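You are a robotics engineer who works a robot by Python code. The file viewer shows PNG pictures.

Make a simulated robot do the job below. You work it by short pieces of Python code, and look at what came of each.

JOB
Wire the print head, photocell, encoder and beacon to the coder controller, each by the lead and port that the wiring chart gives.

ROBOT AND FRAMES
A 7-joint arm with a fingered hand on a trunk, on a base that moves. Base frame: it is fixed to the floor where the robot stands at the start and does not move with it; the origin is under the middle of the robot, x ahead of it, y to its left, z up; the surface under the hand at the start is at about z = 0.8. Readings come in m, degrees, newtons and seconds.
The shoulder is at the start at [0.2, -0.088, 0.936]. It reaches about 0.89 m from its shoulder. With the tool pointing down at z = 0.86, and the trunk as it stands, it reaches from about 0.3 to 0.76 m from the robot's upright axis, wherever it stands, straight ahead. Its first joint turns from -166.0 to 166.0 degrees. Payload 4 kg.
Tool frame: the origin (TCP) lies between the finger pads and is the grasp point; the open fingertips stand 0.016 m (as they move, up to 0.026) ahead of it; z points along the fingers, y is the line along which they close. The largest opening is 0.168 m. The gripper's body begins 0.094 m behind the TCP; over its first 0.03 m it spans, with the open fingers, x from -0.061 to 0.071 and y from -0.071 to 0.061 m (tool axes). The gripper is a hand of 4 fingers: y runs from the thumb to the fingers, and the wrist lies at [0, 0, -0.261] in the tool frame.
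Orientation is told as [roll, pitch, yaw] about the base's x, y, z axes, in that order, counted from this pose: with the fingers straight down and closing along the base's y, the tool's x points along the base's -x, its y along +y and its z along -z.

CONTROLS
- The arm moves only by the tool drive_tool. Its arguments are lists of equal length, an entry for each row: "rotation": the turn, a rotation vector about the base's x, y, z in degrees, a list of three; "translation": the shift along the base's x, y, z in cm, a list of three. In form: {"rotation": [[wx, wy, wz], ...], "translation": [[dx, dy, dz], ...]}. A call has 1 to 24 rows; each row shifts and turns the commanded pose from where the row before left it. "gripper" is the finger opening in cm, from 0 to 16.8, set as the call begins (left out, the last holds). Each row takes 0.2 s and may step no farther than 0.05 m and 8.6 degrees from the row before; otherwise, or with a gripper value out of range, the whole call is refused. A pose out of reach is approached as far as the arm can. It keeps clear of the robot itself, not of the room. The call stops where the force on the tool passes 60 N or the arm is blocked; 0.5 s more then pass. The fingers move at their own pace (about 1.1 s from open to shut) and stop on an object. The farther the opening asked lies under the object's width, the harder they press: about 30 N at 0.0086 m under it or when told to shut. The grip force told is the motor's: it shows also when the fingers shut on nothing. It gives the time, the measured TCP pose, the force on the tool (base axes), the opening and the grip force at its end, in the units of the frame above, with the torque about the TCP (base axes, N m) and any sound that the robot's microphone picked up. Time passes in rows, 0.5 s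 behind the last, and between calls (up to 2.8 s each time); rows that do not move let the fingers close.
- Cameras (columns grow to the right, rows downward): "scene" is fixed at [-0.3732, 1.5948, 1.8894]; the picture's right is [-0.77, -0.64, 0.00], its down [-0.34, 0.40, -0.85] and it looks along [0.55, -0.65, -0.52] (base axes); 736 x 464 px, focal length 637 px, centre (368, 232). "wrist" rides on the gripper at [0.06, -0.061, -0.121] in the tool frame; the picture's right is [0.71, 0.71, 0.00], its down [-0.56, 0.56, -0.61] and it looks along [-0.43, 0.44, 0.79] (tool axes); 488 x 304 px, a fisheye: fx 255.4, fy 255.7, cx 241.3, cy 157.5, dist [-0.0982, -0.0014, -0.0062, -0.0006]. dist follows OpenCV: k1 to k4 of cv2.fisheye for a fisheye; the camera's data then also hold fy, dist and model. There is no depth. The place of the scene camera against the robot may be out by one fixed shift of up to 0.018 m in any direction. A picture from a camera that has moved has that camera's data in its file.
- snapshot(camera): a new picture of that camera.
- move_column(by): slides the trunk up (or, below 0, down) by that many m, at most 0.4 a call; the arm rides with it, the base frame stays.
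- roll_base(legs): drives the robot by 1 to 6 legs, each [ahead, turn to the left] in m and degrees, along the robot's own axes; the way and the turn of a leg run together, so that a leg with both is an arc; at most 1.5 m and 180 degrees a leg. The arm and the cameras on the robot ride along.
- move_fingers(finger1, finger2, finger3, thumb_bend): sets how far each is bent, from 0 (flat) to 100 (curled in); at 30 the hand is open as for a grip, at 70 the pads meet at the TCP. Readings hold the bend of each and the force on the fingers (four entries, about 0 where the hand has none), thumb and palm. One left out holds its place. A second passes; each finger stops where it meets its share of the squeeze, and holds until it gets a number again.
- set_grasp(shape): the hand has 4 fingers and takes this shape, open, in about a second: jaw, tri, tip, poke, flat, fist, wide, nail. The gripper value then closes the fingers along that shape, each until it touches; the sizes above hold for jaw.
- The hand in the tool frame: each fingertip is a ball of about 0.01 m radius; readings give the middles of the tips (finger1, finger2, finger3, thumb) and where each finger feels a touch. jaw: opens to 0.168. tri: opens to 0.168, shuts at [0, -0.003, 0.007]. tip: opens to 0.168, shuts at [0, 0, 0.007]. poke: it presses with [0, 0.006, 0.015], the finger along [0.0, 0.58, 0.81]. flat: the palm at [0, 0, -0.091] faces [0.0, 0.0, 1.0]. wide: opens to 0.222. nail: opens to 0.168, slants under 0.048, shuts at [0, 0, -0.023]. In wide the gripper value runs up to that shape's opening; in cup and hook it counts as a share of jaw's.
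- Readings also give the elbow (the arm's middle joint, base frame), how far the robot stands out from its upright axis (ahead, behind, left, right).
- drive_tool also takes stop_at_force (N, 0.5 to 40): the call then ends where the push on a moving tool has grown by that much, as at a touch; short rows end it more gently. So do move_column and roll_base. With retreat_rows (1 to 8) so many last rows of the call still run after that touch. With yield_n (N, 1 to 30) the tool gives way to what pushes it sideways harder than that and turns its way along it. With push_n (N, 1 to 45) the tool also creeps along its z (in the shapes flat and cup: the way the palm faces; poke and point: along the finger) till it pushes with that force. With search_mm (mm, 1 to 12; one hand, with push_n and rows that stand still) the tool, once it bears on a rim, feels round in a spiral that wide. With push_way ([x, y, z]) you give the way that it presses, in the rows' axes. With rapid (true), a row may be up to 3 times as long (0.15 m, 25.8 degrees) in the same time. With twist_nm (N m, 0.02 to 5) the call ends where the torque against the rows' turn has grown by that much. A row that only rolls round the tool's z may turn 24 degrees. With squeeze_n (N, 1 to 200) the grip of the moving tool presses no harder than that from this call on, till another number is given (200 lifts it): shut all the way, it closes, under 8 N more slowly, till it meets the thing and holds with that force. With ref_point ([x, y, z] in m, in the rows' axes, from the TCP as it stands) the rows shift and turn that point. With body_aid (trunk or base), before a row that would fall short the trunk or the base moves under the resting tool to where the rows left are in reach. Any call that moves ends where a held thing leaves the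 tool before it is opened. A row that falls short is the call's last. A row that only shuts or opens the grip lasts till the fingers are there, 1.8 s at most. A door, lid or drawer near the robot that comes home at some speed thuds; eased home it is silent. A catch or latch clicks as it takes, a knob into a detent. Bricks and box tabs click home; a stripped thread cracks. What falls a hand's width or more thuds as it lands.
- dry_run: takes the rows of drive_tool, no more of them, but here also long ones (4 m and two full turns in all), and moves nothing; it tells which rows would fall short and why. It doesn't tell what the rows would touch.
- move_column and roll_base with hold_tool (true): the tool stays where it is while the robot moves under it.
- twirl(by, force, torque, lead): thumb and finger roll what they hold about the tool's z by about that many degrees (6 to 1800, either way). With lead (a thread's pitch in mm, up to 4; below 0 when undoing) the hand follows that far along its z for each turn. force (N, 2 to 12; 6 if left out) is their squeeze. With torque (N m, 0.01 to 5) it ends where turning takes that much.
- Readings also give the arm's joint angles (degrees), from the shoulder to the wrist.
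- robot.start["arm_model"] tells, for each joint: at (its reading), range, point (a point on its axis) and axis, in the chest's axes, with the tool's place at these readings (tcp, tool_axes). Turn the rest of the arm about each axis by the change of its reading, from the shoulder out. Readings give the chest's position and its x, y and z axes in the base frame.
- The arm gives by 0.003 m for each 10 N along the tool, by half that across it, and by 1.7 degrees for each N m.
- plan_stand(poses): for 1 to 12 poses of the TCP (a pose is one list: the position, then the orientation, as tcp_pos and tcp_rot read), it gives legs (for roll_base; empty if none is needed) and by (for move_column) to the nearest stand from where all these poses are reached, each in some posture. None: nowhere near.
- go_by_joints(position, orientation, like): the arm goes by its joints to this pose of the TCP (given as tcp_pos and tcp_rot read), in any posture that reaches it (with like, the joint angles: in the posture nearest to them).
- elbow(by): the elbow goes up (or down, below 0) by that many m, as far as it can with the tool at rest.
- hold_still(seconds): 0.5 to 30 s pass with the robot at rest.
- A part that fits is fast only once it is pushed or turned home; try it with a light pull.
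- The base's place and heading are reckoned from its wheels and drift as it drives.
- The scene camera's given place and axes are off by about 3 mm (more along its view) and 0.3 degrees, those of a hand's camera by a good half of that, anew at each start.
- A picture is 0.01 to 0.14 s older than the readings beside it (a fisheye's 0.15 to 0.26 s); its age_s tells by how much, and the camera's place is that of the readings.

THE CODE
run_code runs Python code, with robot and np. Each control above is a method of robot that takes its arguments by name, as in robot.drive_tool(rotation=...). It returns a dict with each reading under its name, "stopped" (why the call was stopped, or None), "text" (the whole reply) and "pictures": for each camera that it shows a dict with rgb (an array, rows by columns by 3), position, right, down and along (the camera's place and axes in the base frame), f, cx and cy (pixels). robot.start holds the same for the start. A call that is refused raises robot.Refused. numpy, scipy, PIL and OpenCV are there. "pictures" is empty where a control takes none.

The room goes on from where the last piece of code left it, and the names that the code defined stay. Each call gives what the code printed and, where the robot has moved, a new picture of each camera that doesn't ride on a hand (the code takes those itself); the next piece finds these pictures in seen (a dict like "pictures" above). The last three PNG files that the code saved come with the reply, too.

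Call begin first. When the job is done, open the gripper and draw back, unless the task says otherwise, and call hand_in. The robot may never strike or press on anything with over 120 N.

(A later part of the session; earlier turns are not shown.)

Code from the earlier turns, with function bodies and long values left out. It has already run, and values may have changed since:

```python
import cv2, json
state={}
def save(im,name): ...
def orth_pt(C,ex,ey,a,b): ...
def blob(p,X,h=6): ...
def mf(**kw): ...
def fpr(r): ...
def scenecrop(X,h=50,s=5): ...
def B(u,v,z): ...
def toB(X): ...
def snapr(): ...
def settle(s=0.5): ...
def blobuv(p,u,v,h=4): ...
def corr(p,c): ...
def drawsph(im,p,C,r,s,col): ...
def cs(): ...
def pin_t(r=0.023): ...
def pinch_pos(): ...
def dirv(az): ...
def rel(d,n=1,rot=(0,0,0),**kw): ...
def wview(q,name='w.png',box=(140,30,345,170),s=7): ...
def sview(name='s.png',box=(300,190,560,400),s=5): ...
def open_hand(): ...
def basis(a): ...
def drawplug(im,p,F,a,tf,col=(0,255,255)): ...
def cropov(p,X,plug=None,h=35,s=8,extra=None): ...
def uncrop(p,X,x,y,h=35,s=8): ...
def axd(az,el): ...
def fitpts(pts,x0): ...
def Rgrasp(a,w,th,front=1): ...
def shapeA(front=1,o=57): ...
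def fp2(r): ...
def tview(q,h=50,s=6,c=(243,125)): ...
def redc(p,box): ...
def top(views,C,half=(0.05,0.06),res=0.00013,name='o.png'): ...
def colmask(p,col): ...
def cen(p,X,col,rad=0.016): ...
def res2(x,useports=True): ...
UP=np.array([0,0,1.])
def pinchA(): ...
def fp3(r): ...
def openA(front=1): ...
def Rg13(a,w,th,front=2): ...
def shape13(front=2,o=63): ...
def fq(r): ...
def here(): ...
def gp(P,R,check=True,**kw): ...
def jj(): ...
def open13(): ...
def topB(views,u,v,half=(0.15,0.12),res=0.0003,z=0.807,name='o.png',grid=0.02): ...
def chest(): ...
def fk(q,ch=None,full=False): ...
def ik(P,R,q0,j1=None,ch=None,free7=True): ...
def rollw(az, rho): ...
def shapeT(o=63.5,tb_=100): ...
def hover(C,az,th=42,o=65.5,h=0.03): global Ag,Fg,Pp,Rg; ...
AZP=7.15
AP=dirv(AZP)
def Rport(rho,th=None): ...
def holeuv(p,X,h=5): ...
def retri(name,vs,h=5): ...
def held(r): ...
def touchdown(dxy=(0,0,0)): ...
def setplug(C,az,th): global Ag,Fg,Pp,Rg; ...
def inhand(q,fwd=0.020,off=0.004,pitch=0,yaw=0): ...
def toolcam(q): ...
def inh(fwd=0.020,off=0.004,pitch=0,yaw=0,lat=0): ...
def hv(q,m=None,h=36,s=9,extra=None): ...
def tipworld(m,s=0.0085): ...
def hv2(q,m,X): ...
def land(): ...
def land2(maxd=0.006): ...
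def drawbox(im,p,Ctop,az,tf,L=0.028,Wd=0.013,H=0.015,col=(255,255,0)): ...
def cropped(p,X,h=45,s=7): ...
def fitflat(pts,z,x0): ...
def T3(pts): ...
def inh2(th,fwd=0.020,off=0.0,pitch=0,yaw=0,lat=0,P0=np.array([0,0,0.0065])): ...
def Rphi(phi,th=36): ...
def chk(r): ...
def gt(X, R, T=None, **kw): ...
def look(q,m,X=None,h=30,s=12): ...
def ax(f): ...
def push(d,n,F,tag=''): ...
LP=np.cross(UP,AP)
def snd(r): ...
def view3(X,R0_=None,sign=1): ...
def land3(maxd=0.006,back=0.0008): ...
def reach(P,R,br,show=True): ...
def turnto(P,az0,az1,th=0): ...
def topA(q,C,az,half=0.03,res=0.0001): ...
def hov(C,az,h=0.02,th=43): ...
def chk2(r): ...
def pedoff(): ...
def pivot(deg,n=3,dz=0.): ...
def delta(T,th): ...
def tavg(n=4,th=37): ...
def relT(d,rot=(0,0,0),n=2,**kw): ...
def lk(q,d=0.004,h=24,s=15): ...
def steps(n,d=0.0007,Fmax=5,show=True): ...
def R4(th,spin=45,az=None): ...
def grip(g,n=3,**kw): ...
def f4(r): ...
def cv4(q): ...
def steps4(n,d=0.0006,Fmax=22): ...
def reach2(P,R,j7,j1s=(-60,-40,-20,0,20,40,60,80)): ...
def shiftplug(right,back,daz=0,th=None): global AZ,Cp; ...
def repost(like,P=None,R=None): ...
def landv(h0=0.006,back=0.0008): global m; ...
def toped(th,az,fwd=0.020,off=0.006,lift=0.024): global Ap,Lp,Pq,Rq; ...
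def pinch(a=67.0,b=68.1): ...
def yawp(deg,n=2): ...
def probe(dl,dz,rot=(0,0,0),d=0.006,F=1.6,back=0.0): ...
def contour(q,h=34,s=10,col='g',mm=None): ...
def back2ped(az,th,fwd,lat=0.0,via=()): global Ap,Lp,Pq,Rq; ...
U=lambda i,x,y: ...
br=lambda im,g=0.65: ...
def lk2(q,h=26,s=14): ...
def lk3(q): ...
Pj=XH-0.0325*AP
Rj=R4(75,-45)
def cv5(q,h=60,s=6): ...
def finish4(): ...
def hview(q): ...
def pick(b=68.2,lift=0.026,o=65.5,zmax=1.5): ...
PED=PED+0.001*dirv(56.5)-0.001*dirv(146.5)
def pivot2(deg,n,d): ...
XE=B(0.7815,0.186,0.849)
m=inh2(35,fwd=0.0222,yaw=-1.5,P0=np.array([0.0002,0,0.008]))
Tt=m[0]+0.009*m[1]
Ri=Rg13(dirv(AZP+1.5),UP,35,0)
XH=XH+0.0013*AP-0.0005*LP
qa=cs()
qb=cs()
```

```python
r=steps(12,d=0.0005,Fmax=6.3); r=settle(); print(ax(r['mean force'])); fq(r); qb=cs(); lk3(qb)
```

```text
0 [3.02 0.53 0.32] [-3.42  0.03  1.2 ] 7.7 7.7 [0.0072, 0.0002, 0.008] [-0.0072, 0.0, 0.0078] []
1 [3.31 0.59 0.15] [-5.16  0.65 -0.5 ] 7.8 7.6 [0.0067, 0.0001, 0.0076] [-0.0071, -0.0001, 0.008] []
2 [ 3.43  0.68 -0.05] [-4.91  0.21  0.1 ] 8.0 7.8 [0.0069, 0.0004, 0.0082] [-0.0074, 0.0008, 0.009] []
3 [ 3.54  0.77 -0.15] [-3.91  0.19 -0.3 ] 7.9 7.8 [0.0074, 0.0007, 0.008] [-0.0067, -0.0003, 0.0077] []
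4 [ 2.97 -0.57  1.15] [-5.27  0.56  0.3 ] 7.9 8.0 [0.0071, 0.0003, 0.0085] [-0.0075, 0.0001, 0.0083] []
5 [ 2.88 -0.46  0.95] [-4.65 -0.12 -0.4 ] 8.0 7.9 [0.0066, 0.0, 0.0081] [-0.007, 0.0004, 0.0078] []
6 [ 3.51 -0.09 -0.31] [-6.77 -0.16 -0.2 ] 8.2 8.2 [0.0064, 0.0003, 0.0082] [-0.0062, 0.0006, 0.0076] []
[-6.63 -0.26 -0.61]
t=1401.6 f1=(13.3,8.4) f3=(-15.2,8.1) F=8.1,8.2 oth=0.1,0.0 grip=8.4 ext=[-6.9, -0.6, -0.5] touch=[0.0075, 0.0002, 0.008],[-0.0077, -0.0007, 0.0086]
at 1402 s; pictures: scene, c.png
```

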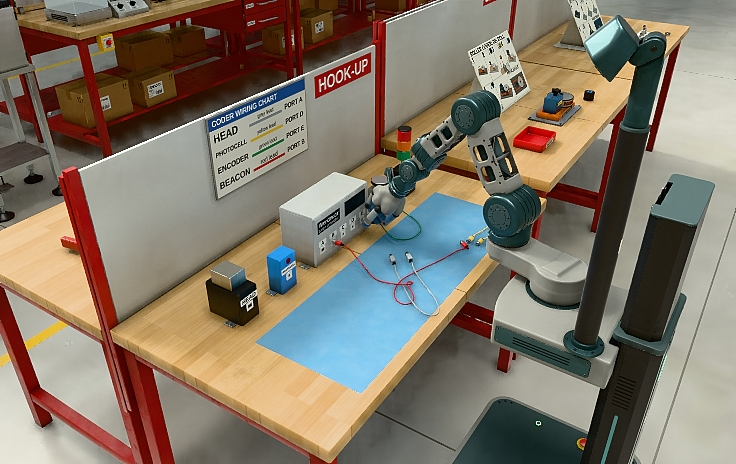

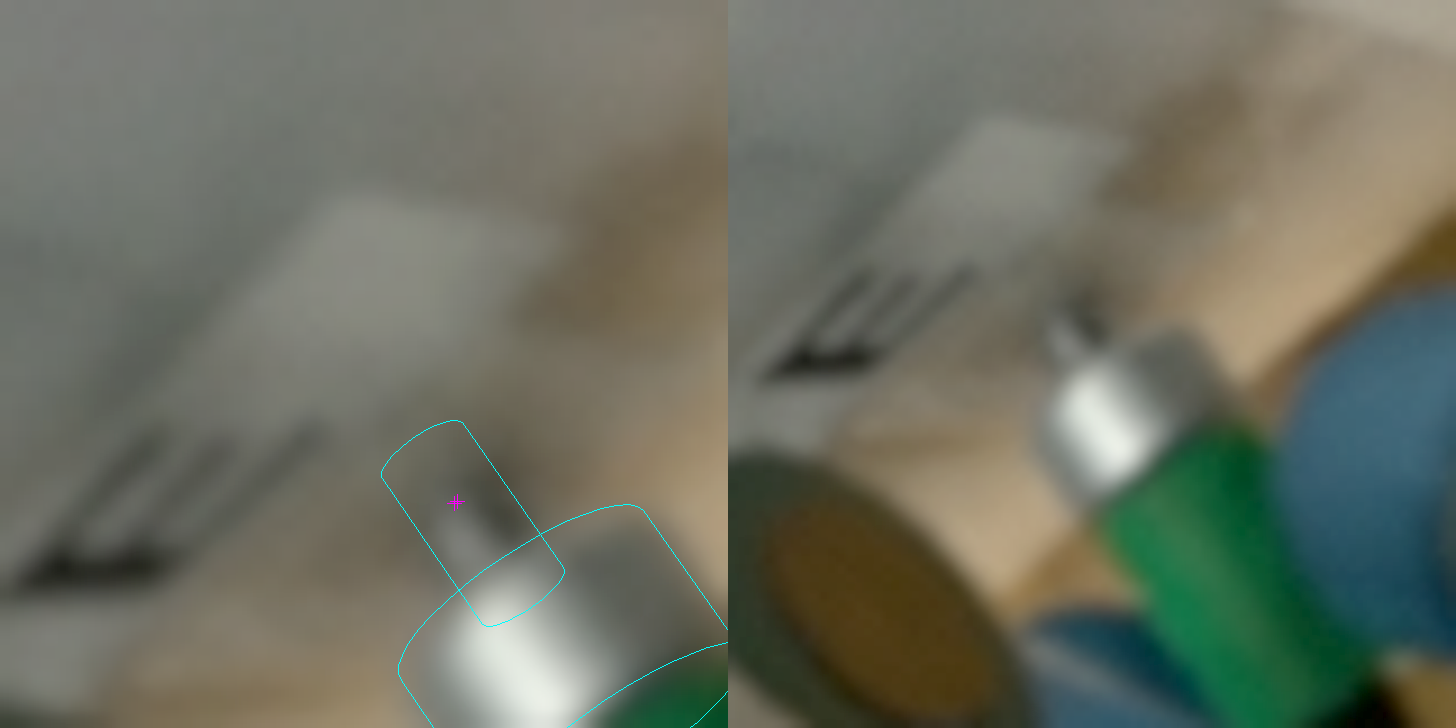

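```python
def release_half():
    r=rel(-0.0008*AP,n=1); print(ax(r['force']))
    r=mf(finger1=62,finger3=62); fq(r)
    r=rel([0,0,0.012]-0.003*AP,n=2); r=rel([0,0,0.04]-0.025*AP,n=3); settle(); qb=cs()
    return qb
def to4(h=0.028):
    global Pj,Rj
    gp(XH-0.125*AP+[0,0,0.12],state['R'],step=0.03)
    open13(); r=grip(3.6)
    Pj=XH-0.030*AP; Rj=R4(75,-45)
    gp(Pj-0.05*AP+[0,0,0.10],Rj,rstep=7); jj()
    gp(Pj+[0,0,0.055],Rj,step=0.015); gp(Pj+[0,0,h],Rj,step=0.008); r=settle(); f4(r); jj(); return cs()
qb=release_half()
q=to4()
save(np.hstack([br(cropov(qb,XH-0.015*AP,None,h=40,s=9),0.8),cv5(q)]),'c.png')
```

```text
[-4.99  0.42  0.1 ]
t=1402.8 f1=(26.5,7.0) f3=(-25.9,6.8) F=0.1,0.1 oth=0.0,0.0 grip=0.1 ext=[-1.2, -0.8, 0.1] touch=None,None 
J [66.4, -88.9, 28.9, 137.0, 37.3, -53.8, 172.3] elbow [0.3105, 0.2224, 1.276] pinchB [0.7025 0.1846 0.9506]
t 1421.5 w 0.0359 g 0.1 F [0.1, 0.1, 0.0, 0.1, 0.1, 0.0] ext [ 0.22 -0.05  0.41] tips [[27, 0, 6], [0, 28, 7], [-26, 0, 6], [0, -28, 7]] touch [] 
J [71.1, -89.4, 48.5, 117.7, 32.1, -56.6, 167.4] elbow [0.3573, 0.2348, 1.2052] pinchB [0.7513 0.1865 0.8774]
at 1421 s; pictures: scene, c.png
```

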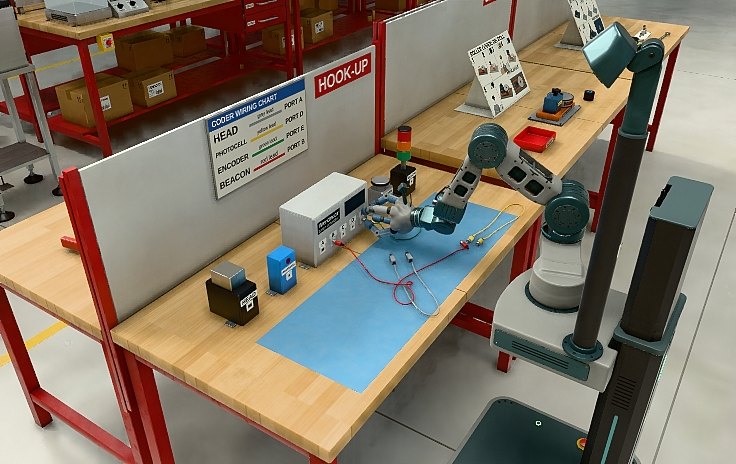

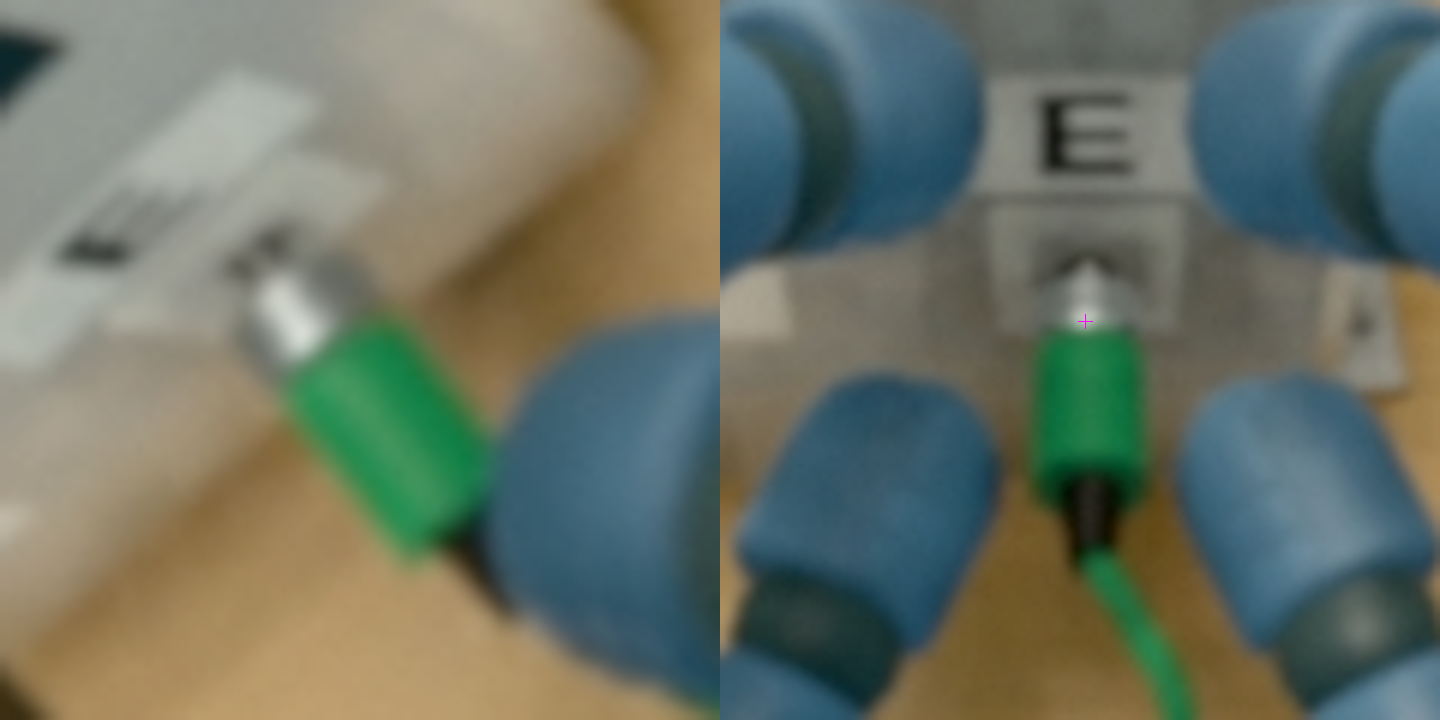

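```python
def down4(dl=0.0):
    r=rel([0,0,-0.016]+dl/1000*LP,n=8,stop_at_force=2.5); f4(r)
    d=Pj+dl/1000*LP-here()
    r=rel([0,0,d[2]],n=6,stop_at_force=2.5); f4(r); settle(); qb=cs(); print(ax((here()-Pj)*1000)); jj()
    c=toolcam(qb); a_t=state['R'].T@AP; mm=(state['R'].T@(XH-0.0053*AP-state['p']),a_t)
    save(np.hstack([cv5(qb),br(cropov(c,np.array([0,0,0.01]),mm,h=40,s=9,extra=[np.array([0,0,0.007])]),0.8)]),'c.png')
down4(-0.4)
```

```text
t 1423.5 w 0.0359 g 0.0 F [0.1, 0.0, 0.0, 0.0, 0.1, 0.0] ext [-0.58  0.17  0.2 ] tips [[27, 0, 6], [0, 28, 7], [-26, 0, 6], [0, -28, 7]] touch [] 
t 1425.1 w 0.0359 g 0.1 F [0.1, 0.0, 0.1, 0.0, 0.0, 0.1] ext [-0.   -0.81  0.2 ] tips [[27, 0, 6], [0, 28, 7], [-26, 0, 6], [0, -28, 7]] touch [] 
[-0.74 -0.92 -0.59]
J [73.3, -91.8, 52.9, 114.3, 33.2, -57.3, 168.7] elbow [0.3634, 0.2342, 1.1764] pinchB [0.7513 0.1852 0.8484]
at 1426 s; pictures: scene, c.png
```

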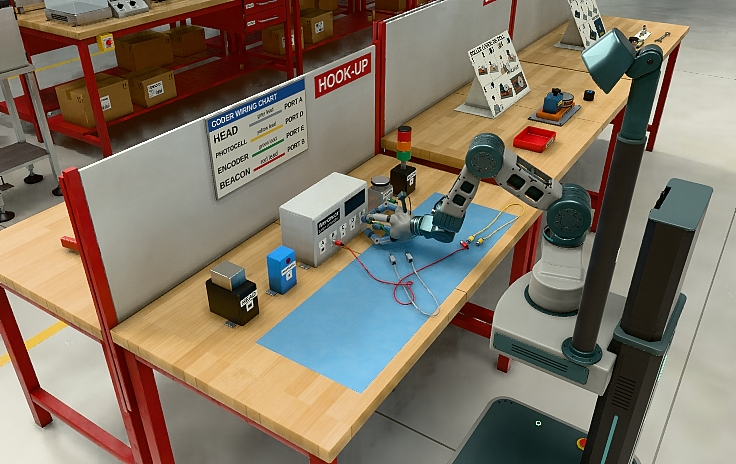

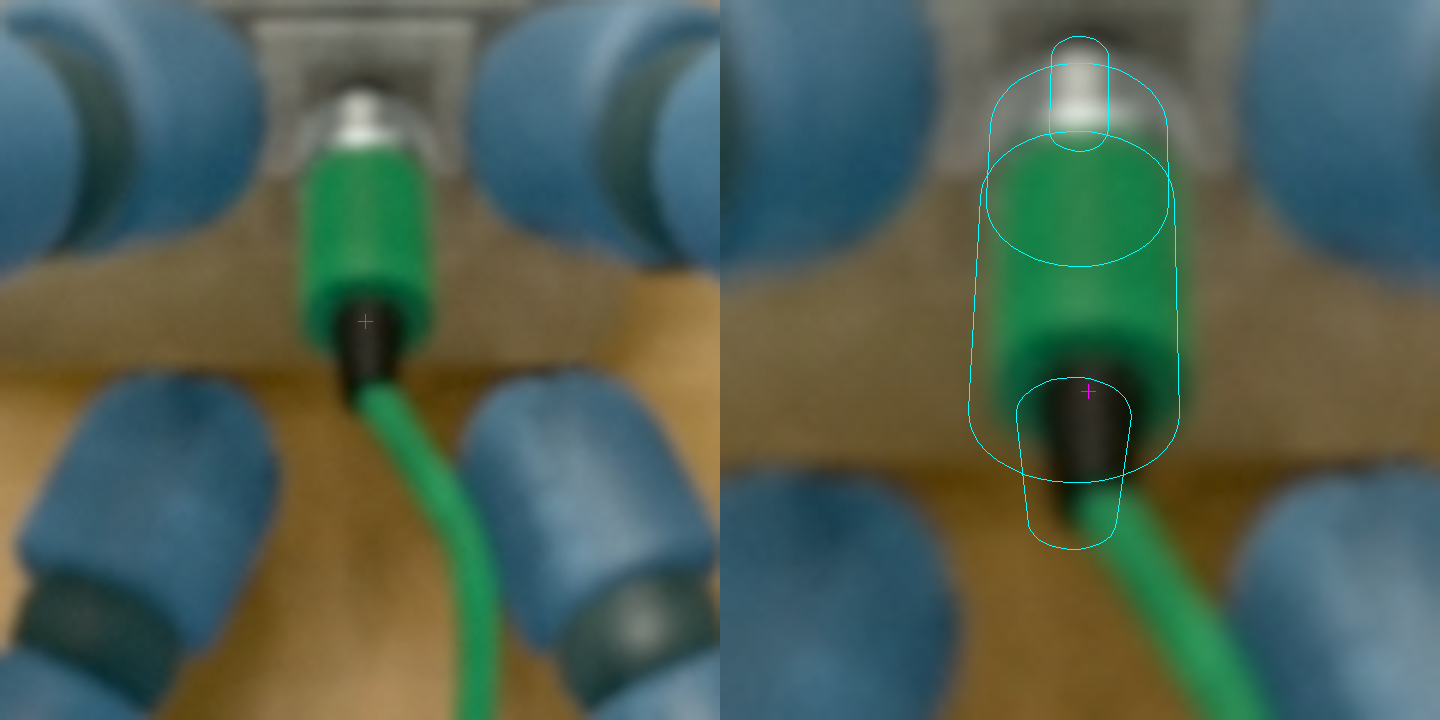

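```python
def home4(fw=0.002,dl=0.0,n=22):
    r=rel(fw*AP+dl/1000*LP,n=2)
    r=grip(0.6,squeeze_n=16); f4(r); r=settle(); f4(r); qa=cs(); heard=False
    for i in range(n):
        r=rel(0.0007*AP,n=1); F=ax(r['force']); s=[x for x in snd(r) if not x.startswith('joints allow')]
        print(i,ax((here()-XH)*1000),F,r['finger forces'],s)
        if any('snap' in x or 'click' in x for x in s): heard=True; break
        if abs(F[0])>17 or r['stopped']: break
    qb=cs(); save(np.hstack([cv5(qa),cv5(qb)]),'c.png'); return heard
if home4(): finish4()
p=sview('s.png',box=(330,170,470,280),s=8)
```

```text
t 1427.5 w 0.014 g 15.7 F [12.5, 12.2, 11.9, 0.1, 14.3, 0.1] ext [1.24 0.23 0.56] tips [[14, 0, 5], [0, 14, 6], [-13, 0, 5], [0, -14, 6]] touch [[8, 1, 6], [0, 8, 4], [-8, 0, 4], [1, -7, 7]] 
t 1428.0 w 0.014 g 16.1 F [13.0, 12.4, 12.1, 0.0, 14.3, 0.0] ext [2.52 0.76 1.43] tips [[14, 0, 5], [0, 14, 6], [-13, 0, 5], [0, -14, 6]] touch [[8, 0, 6], [0, 7, 4], [-8, 1, 4], [0, -7, 8]] 
0 [-26.88   0.13   0.22] [2.74 0.16 1.5 ] [13.1, 12.3, 12.1, 0.0, 14.3, 0.0] []
1 [-26.78   0.12   0.21] [ 0.3  -0.04  1.4 ] [13.4, 12.7, 12.4, 0.0, 14.7, 0.0] []
2 [-26.71  -0.11   0.51] [-2.59  0.22  1.5 ] [13.5, 13.0, 12.6, 0.0, 15.3, 0.0] []
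3 [-26.71  -0.11   0.51] [-2.95  1.38  2.2 ] [13.6, 13.0, 12.5, 0.0, 15.5, 0.0] []
4 [-26.51  -0.14  -0.09] [-5.41  0.28  1.9 ] [14.4, 13.3, 12.8, 0.0, 16.5, 0.0] []
5 [-26.51  -0.12   0.01] [-4.64 -0.02  1.4 ] [14.5, 13.3, 12.7, 0.0, 16.4, 0.0] []
6 [-27.06   0.34   0.91] [-8.16  0.82  2.5 ] [14.4, 13.4, 13.2, 0.1, 16.9, 0.0] []
7 [-27.06   0.34   0.91] [-6.91  0.36  1.9 ] [14.6, 13.5, 13.1, 0.0, 16.8, 0.1] []
8 [-26.04   0.41   0.1 ] [-9.74  1.12  1.8 ] [14.9, 13.6, 13.2, 0.0, 17.1, 0.1] []
9 [-25.83   0.48  -0.4 ] [-9.61  1.31  2.2 ] [16.0, 13.8, 13.5, 0.0, 17.8, 0.1] []
10 [-25.65   0.36  -0.1 ] [-10.22  -0.33   2.  ] [15.5, 14.0, 13.5, 0.0, 17.4, 0.1] []
11 [-24.62   0.53  -0.21] [-12.12   0.61   1.7 ] [15.8, 14.1, 13.7, 0.1, 17.7, 0.1] []
12 [-22.31   0.45   0.09] [-8.37 -0.06  1.  ] [15.3, 14.0, 13.3, 0.1, 16.9, 0.0] []
13 [-22.2    0.54   0.09] [-9.15  0.14  1.  ] [15.6, 13.8, 13.5, 0.1, 17.0, 0.1] []
14 [-20.88  -0.25   1.09] [-9.61 -0.31  1.3 ] [15.9, 14.1, 13.5, 0.0, 16.9, 0.1] ['heard: snap']
0 [-20.65  -1.57   1.19] [-9.24  1.06  2.2 ] [15.8, 14.1, 13.7, 0.0, 17.1, 0.1] []
1 [-20.53  -1.39   1.19] [-9.61  1.31  1.5 ] [16.3, 14.3, 13.7, 0.0, 17.2, 0.0] []
2 [-20.44  -1.5    1.19] [-11.81   1.48   0.8 ] [16.5, 14.2, 14.0, 0.0, 17.5, 0.0] []
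3 [-20.33  -1.41   1.09] [-14.37   1.9    2.6 ] [17.0, 14.5, 14.2, 0.1, 17.9, 0.0] []
4 [-20.33  -1.41   1.09] [-14.78   1.05   1.8 ] [16.8, 14.5, 14.1, 0.1, 18.0, 0.1] []
5 [-20.33  -1.41   1.09] [-15.65   2.17   2.1 ] [16.7, 14.7, 14.3, 0.1, 18.0, 0.0] []
pull [-20.9   -1.24   1.21] [0.1  0.79 0.6 ] ["joints allow a turn about the tool's z of: [30.0, -360.0]"]
pull [-21.02  -1.32   1.31] [1.71 0.79 0.2 ] ["joints allow a turn about the tool's z of: [30.0, -360.0]"]
pull [-21.02  -1.32   1.31] [2.1  1.45 1.7 ] ["joints allow a turn about the tool's z of: [30.0, -360.0]"]
pull [-21.11  -1.33   1.32] [ 3.65  0.95 -0.1 ] ["joints allow a turn about the tool's z of: [30.0, -360.0]"]
mean [3.49 0.72 0.44]
t 1451.8 w 0.0355 g 0.0 F [0.0, 0.1, 0.1, 0.1, 0.0, 0.0] ext [0.79 0.48 0.29] tips [[27, -1, 6], [0, 28, 7], [-26, 0, 8], [0, -27, 7]] touch [] 
t 1455.6 w 0.0355 g 0.0 F [0.0, 0.0, 0.0, 0.1, 0.0, 0.0] ext [-0.01 -0.1   0.5 ] tips [[27, -1, 6], [0, 28, 7], [-26, 0, 8], [0, -27, 7]] touch []
at 1456 s; pictures: scene, c.png, s.png
```

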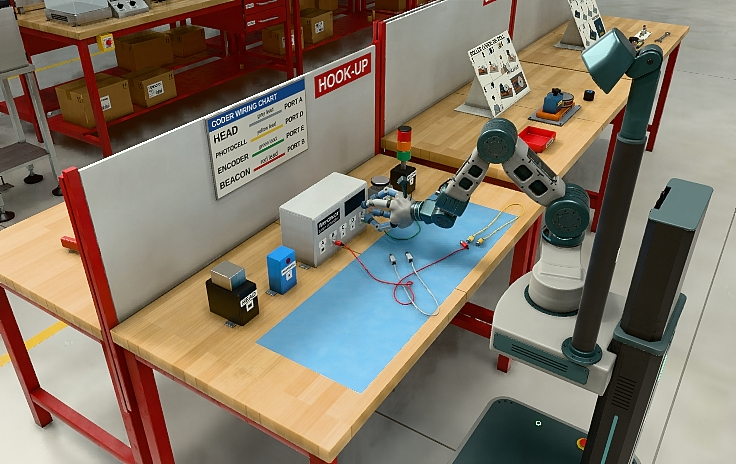

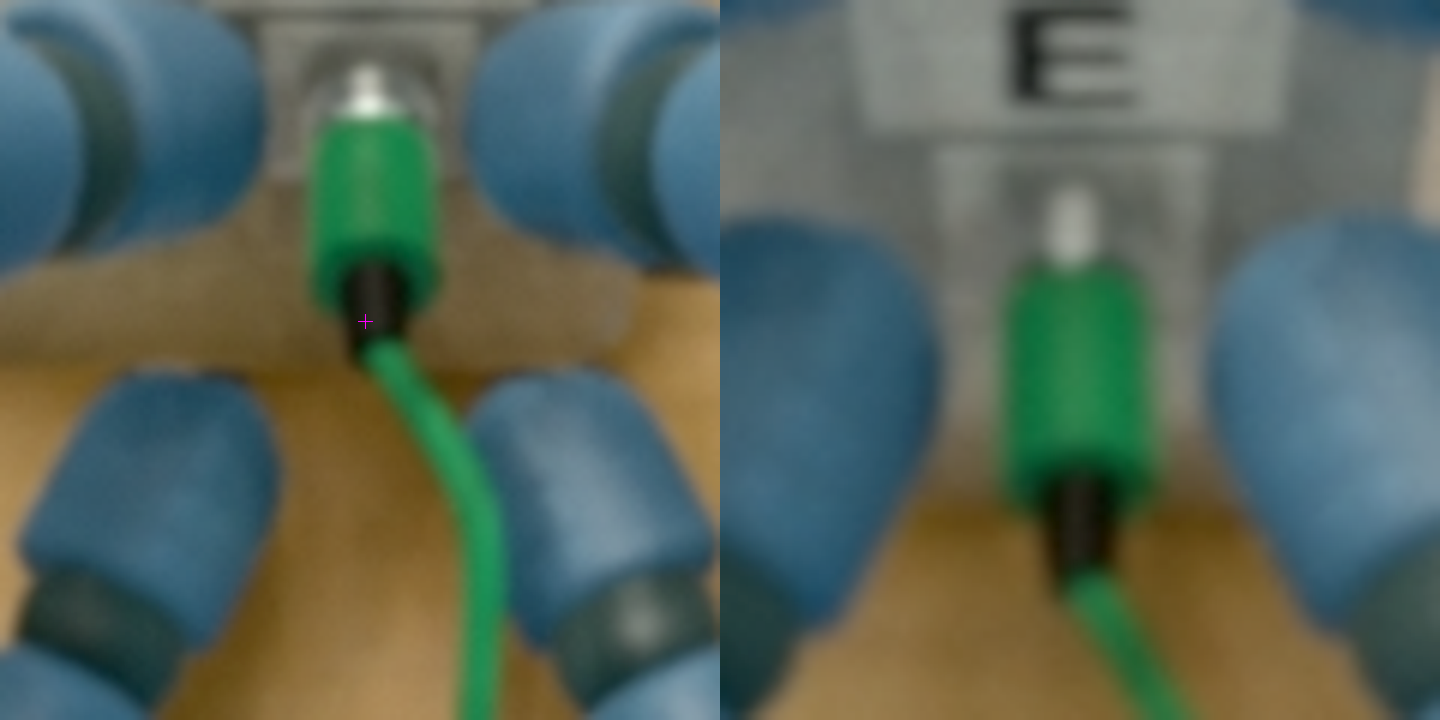

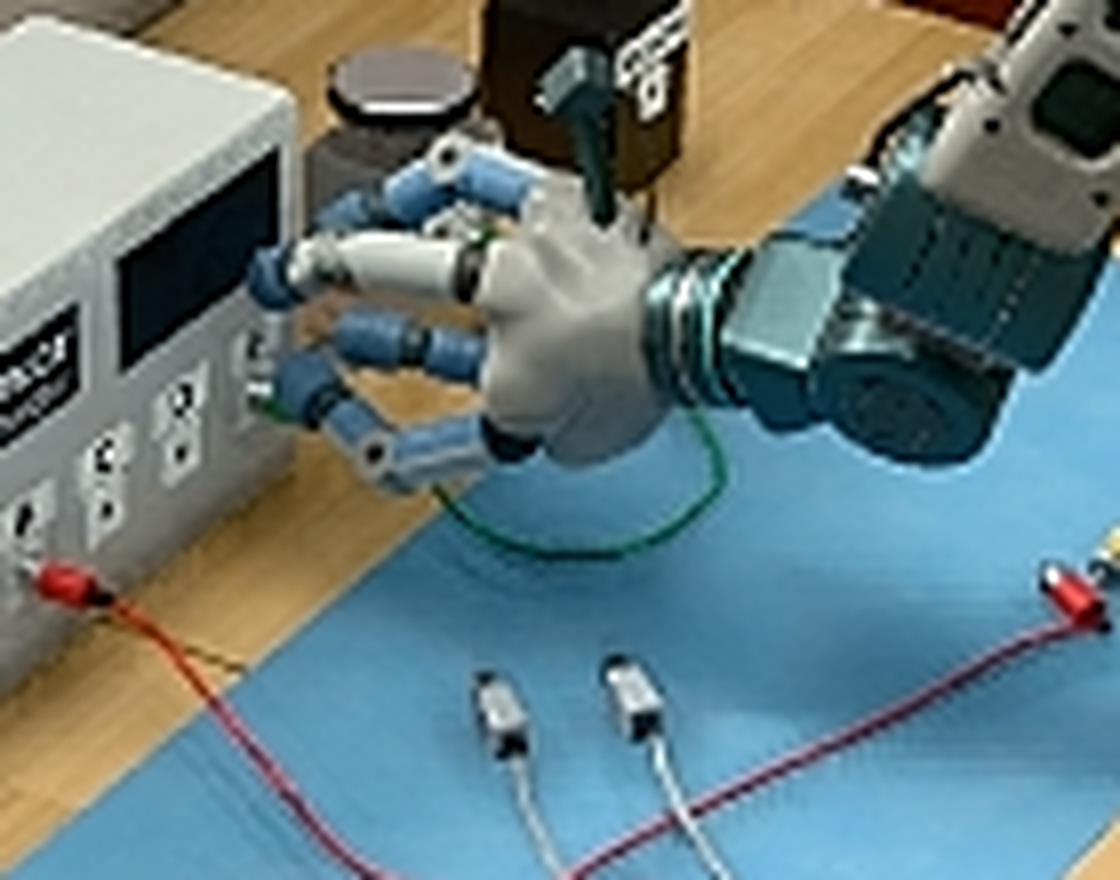

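```python
def from4(P=None):
    gp(XH-0.12*AP+[0,0,0.13],Rj,step=0.03)
from4()
gp(B(0.62,0.17,0.98),Rg13(dirv(AZP+25),UP,30,0),rstep=7); jj()
r=grip(3.6,squeeze_n=200); shapeT(63.5)
turnto(B(0.56,0.2,0.95),32,100,2)
V=[]
for u,v,z,a in [(0.47,0.36,0.93,100),(0.46,0.20,0.92,100),(0.43,0.02,0.89,100)]:
    gp(B(u,v,z),Rg13(dirv(a),UP,2,0),rstep=8); settle(); V.append(cs()); jj()
topB(V[:2],0.52,0.32,half=(0.16,0.18),res=0.00045,z=0.803,grid=0.02)
topB(V[2:],0.46,0.05,half=(0.08,0.07),res=0.00016,z=0.807,grid=0.01,name='o2.png'); p=sview('s.png',box=(330,170,540,340),s=6)
```

```text
J [78.5, -74.3, 9.6, 108.5, -17.4, 34.2, 163.8] elbow [0.2189, 0.1357, 1.3129] pinchB [0.6219 0.17   0.9794]
[63.0, 100.0, 63.0, 99.0] [0.0, 0.1, 0.0, 0.1, 0.0, 0.0] [[0.0252, 0.0003, 0.0071], [-0.0001, -0.0192, -0.055], [-0.0238, 0.0007, 0.0067], [-0.0005, 0.02, -0.0222]] 0.0283 0.1
J [64.4, -73.1, 14.4, 102.2, -4.2, 62.8, 98.8] elbow [0.2711, 0.175, 1.315] pinchB [0.5612 0.198  0.9493]
J [57.5, -96.1, 9.1, 113.3, -3.1, 56.7, 127.8] elbow [0.2472, 0.2174, 1.3234] pinchB [0.4701 0.3616 0.9309]
J [73.2, -85.9, 2.8, 123.8, -3.6, 53.2, 102.1] elbow [0.1972, 0.1518, 1.3288] pinchB [0.4593 0.1998 0.9188]
J [92.7, -74.3, 12.9, 118.0, -2.7, 49.8, 70.1] elbow [0.1901, 0.1046, 1.3182] pinchB [0.4304 0.0197 0.891 ]
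at 1479 s; pictures: scene, o.png, o2.png, s.png
```

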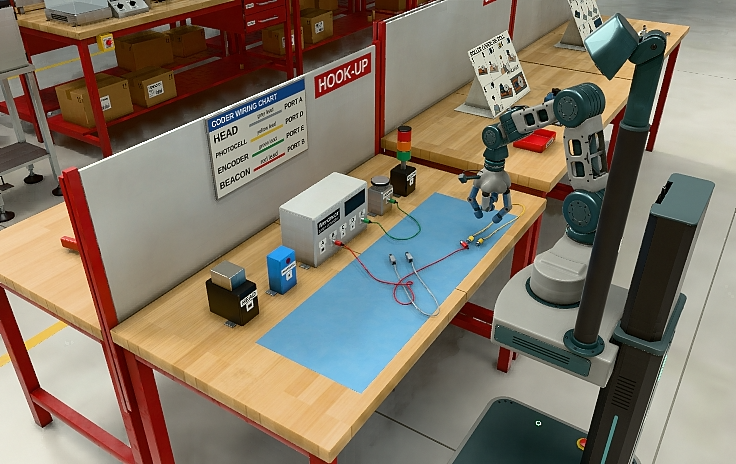

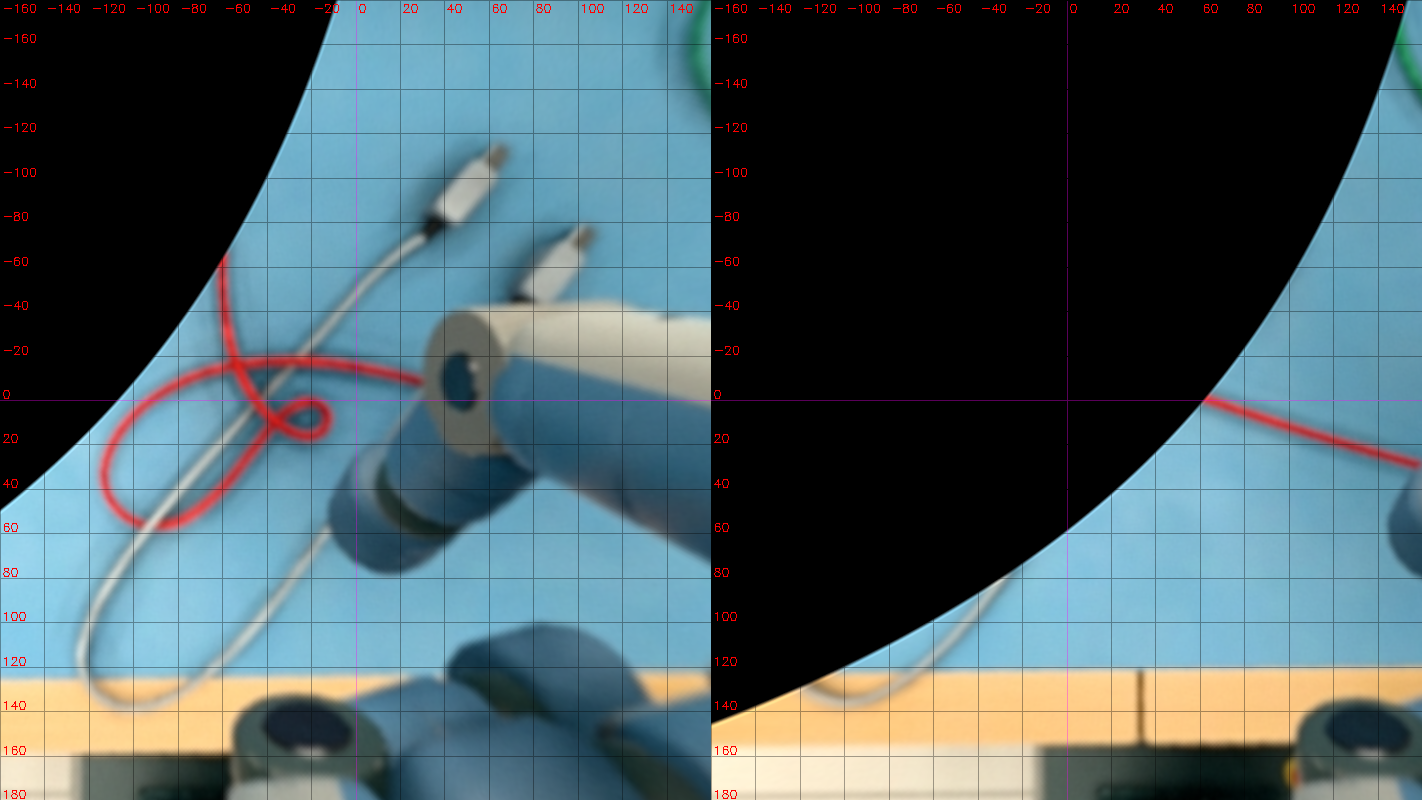

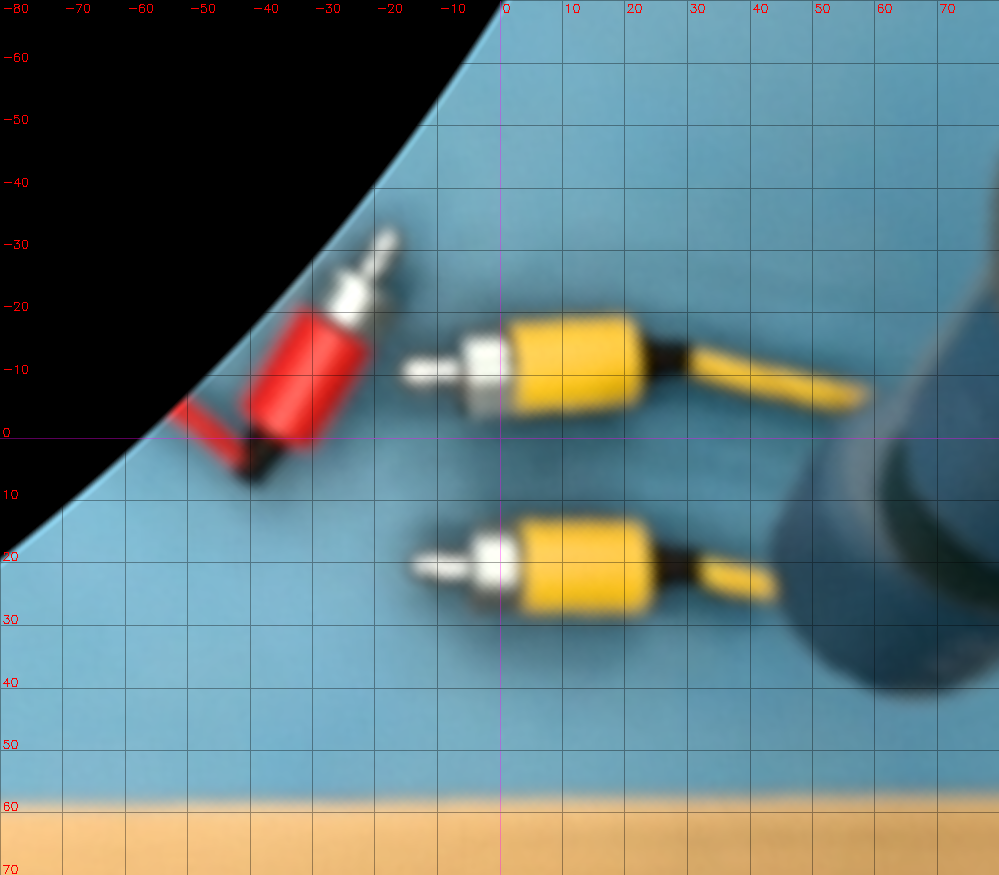

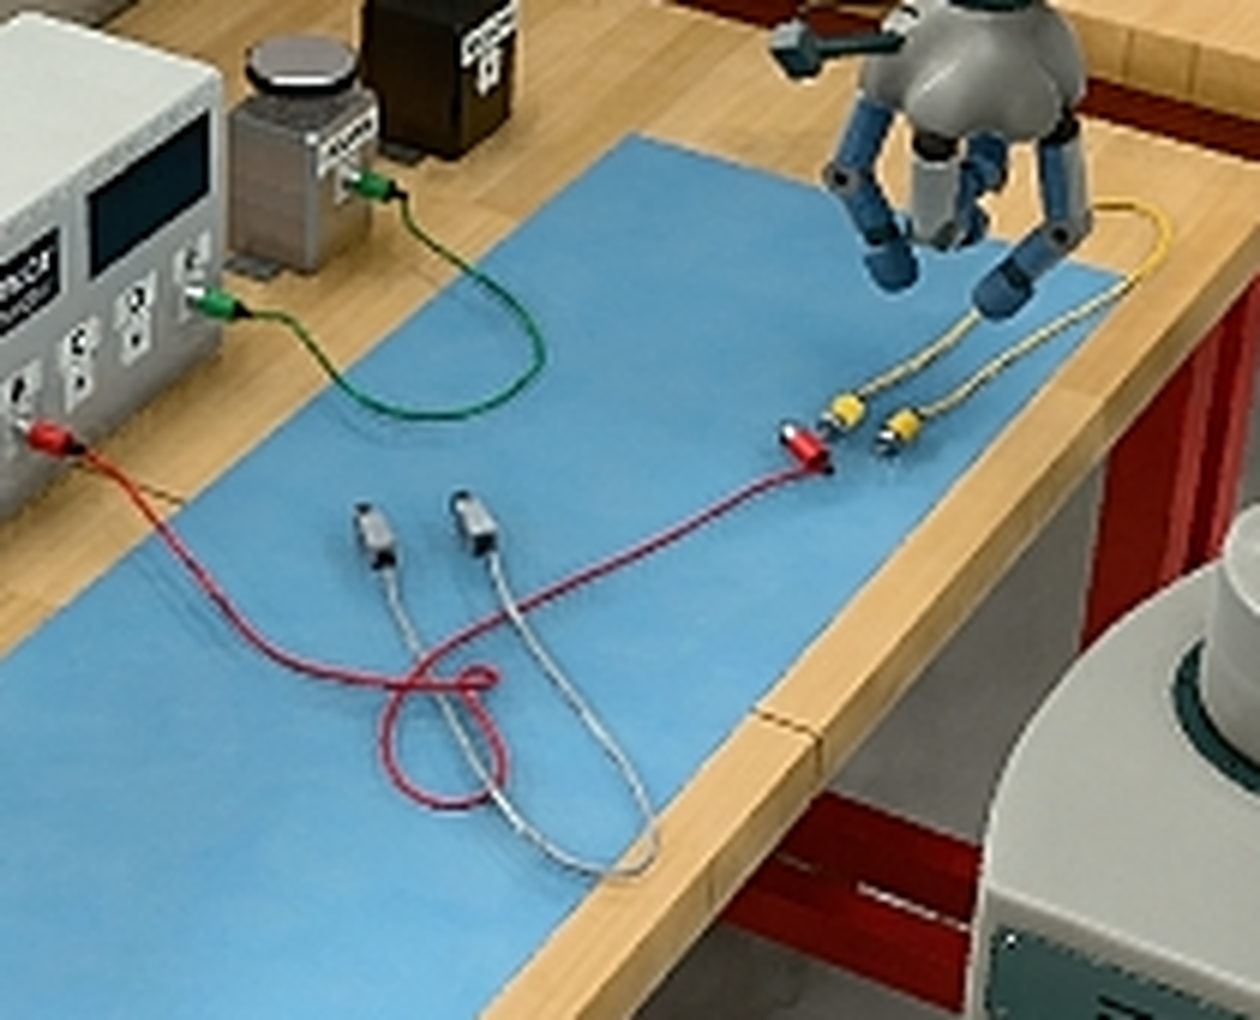

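```python
G2=B(0.577,0.234,0.808)
mf(finger1=58,finger3=58)
gp(B(0.56,0.2,0.92),Rg13(dirv(120),UP,2,0),rstep=8)
ims=[];GV=[]
for a in (150,240,285,325):
    R_=Rg13(dirv(a),UP,0,0)
    gp(G2+[0,0,0.06]-0.012*dirv(a-45),R_,rstep=8); gp(G2+[0,0,0.028]-0.012*dirv(a-45),R_,step=0.015); settle(); q=cs(); GV.append(q); jj()
    ims.append(br(cropov(q,G2,None,h=32,s=10),0.8)); rel([0,0,0.032],n=2)
save(np.vstack([np.hstack(ims[:2]),np.hstack(ims[2:])]),'c.png')
```

```text
J [63.3, -77.0, 29.8, 104.1, 0.1, 45.9, 49.9] elbow [0.3304, 0.2045, 1.2766] pinchB [0.5781 0.2196 0.8358]
J [65.4, -80.9, 33.9, 97.8, 0.4, 48.2, -37.9] elbow [0.3374, 0.2169, 1.2683] pinchB [0.5898 0.2355 0.8355]
J [65.0, -81.7, 32.5, 99.3, 0.1, 48.0, -81.5] elbow [0.3324, 0.2163, 1.2683] pinchB [0.5835 0.2444 0.8351]
J [65.7, -82.9, 31.5, 101.1, -0.1, 47.3, -121.3] elbow [0.3269, 0.2142, 1.2675] pinchB [0.5744 0.2459 0.8349]
at 1499 s; pictures: scene, c.png
```

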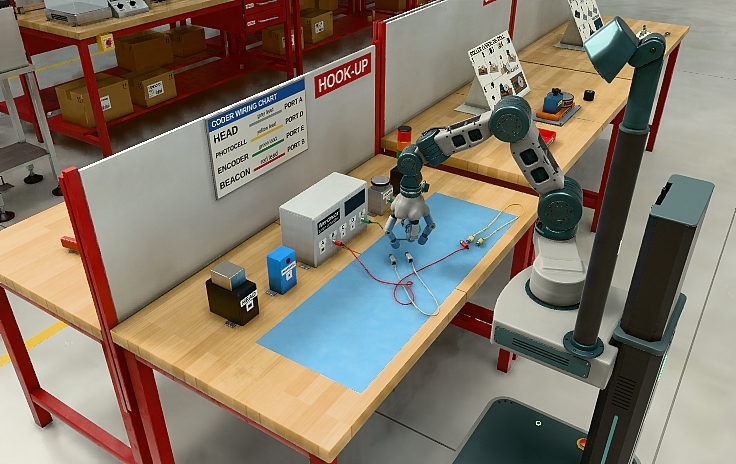

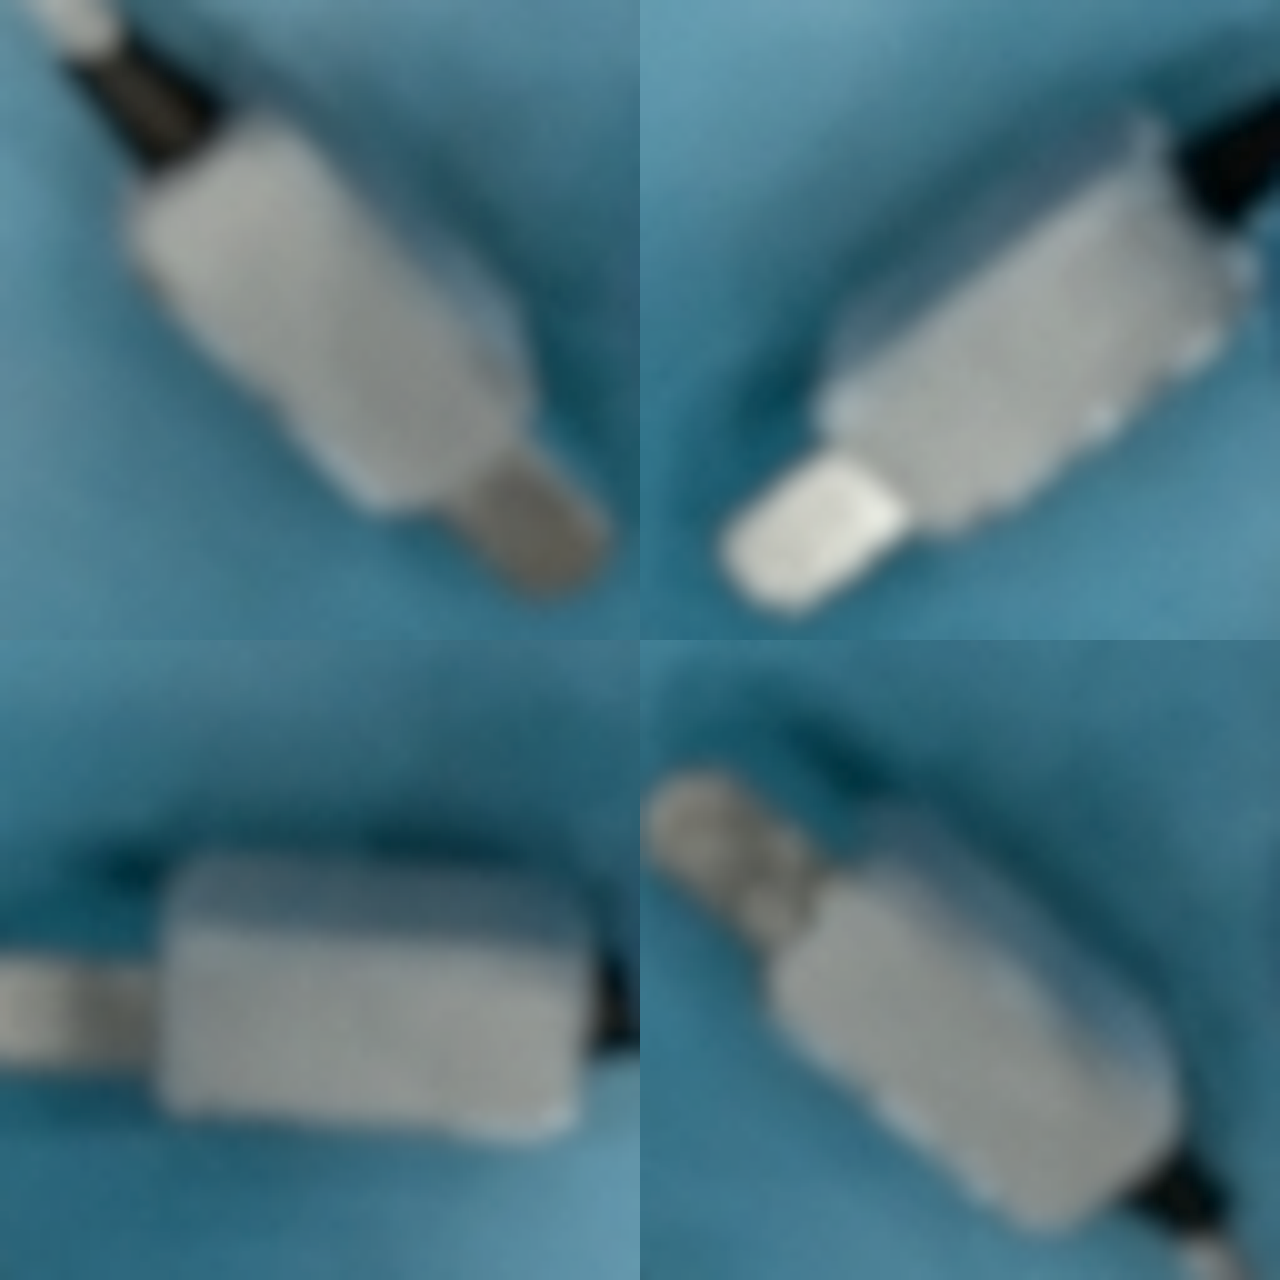

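```python
mf(finger1=62,finger3=62)
azg=326.5; Rh=Rg13(dirv(azg),UP,0,0); Lg=np.cross(UP,dirv(azg))
gp(PED+[0,0,0.05]+0.0105*Lg,Rh); gp(PED+[0,0,0.018]+0.0105*Lg,Rh,step=0.01); r=settle(); fq(r); q=cs(); jj()
gp(PED+[0,0,0.018]-0.004*Lg,Rh,step=0.01); r=settle(); q2=cs()
save(br(np.hstack([topA(q,PED,azg,0.035),topA(q2,PED,azg,0.035)])),'c.png')
```

```text
t=1502.3 f1=(27.4,6.5) f3=(-26.4,7.3) F=0.0,0.0 oth=0.0,0.0 grip=0.0 ext=[0.4, -0.4, -0.1] touch=None,None 
J [56.3, -75.8, 36.8, 91.7, -0.2, 51.5, -120.4] elbow [0.3616, 0.2454, 1.2538] pinchB [0.6212 0.2842 0.8346]
at 1504 s; pictures: scene, c.png
```

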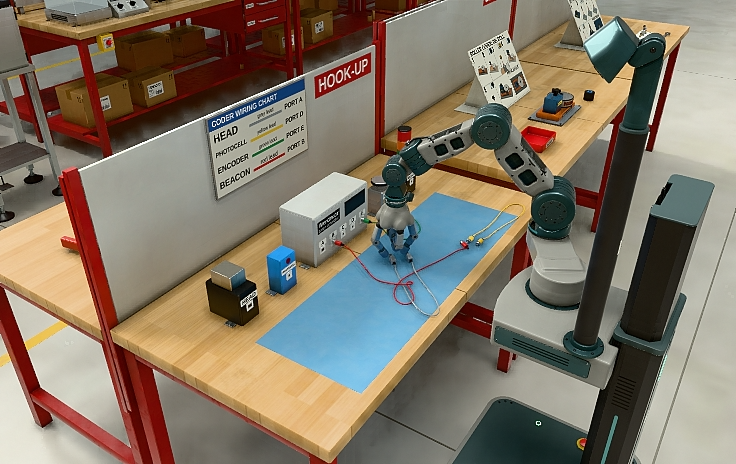

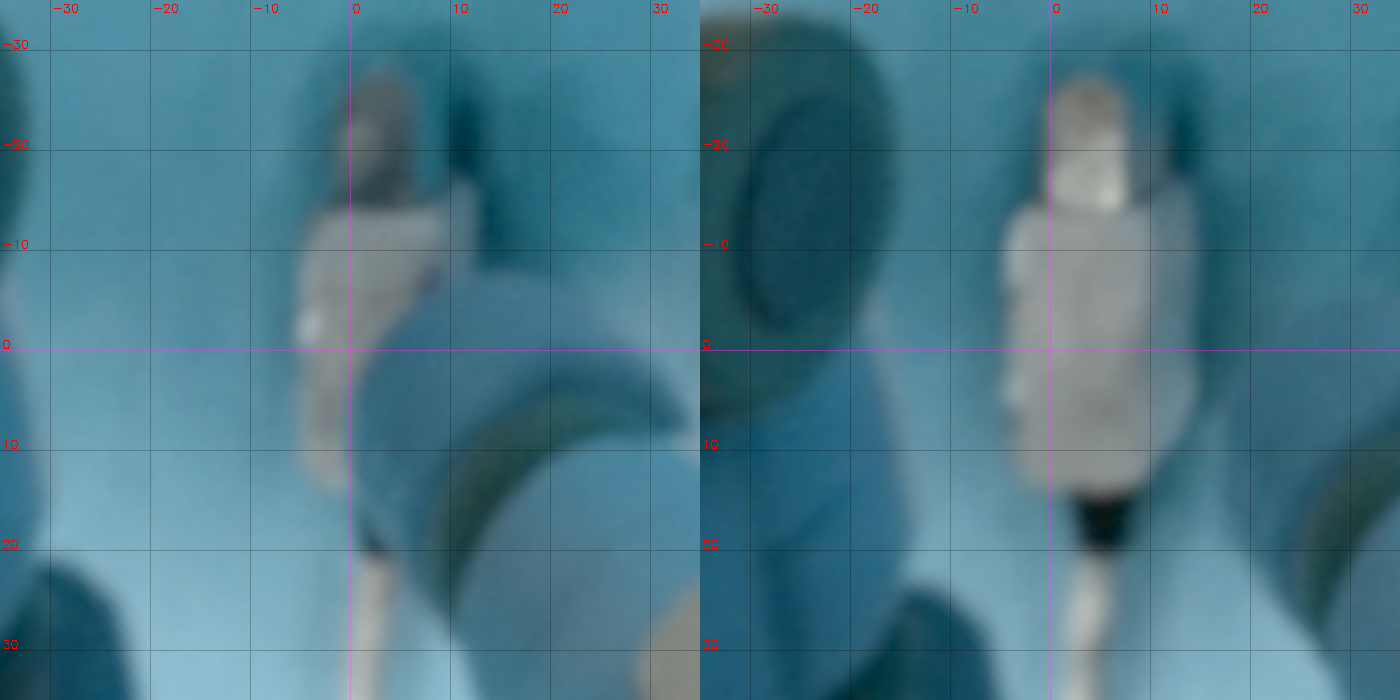

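```python
P0_=PED+0.0075*Lg+0.001*dirv(azg); P0_[2]=0.8118
gp(P0_+[0,0,0.018],Rh,step=0.008); gp(P0_+[0,0,0.004],Rh,step=0.005); r=rel([0,0,-0.004],n=4,stop_at_force=1.6); fq(r); print(toB(here()))
r=rel(0.003*Lg,n=2); fq(r); qa=cs()
r=rel(0.008*Lg+[0,0,0.007],n=5); fq(r); qb=cs()
r=rel(0.008*Lg+[0,0,0.006],n=5); fq(r); 
r=rel(0.003*Lg+[0,0,0.01],n=2); gp(PED+[0,0,0.018]+0.008*Lg,Rh,step=0.01); settle(); qc=cs()
save(br(np.hstack([cv2.resize(topA(x,PED+0.008*Lg,azg,0.035),(500,500)) for x in (qa,qb,qc)])),'c.png')
```

```text
t=1506.3 f1=(27.4,6.5) f3=(-26.4,7.3) F=0.1,0.1 oth=0.0,0.0 grip=0.0 ext=[0.4, -1.2, -0.2] touch=None,None 
[0.6184 0.2804 0.8123]
t=1507.0 f1=(27.4,6.5) f3=(-26.4,7.3) F=0.2,0.1 oth=0.0,0.1 grip=0.1 ext=[-0.5, 0.6, -0.5] touch=None,None 
t=1508.4 f1=(27.4,6.5) f3=(-26.4,7.3) F=0.1,0.2 oth=0.0,0.1 grip=0.1 ext=[0.1, -0.1, 0.3] touch=None,None 
t=1509.7 f1=(27.4,6.5) f3=(-26.4,7.3) F=0.0,0.0 oth=0.0,0.0 grip=0.1 ext=[0.3, 0.4, 0.8] touch=None,None
at 1512 s; pictures: scene, c.png
```

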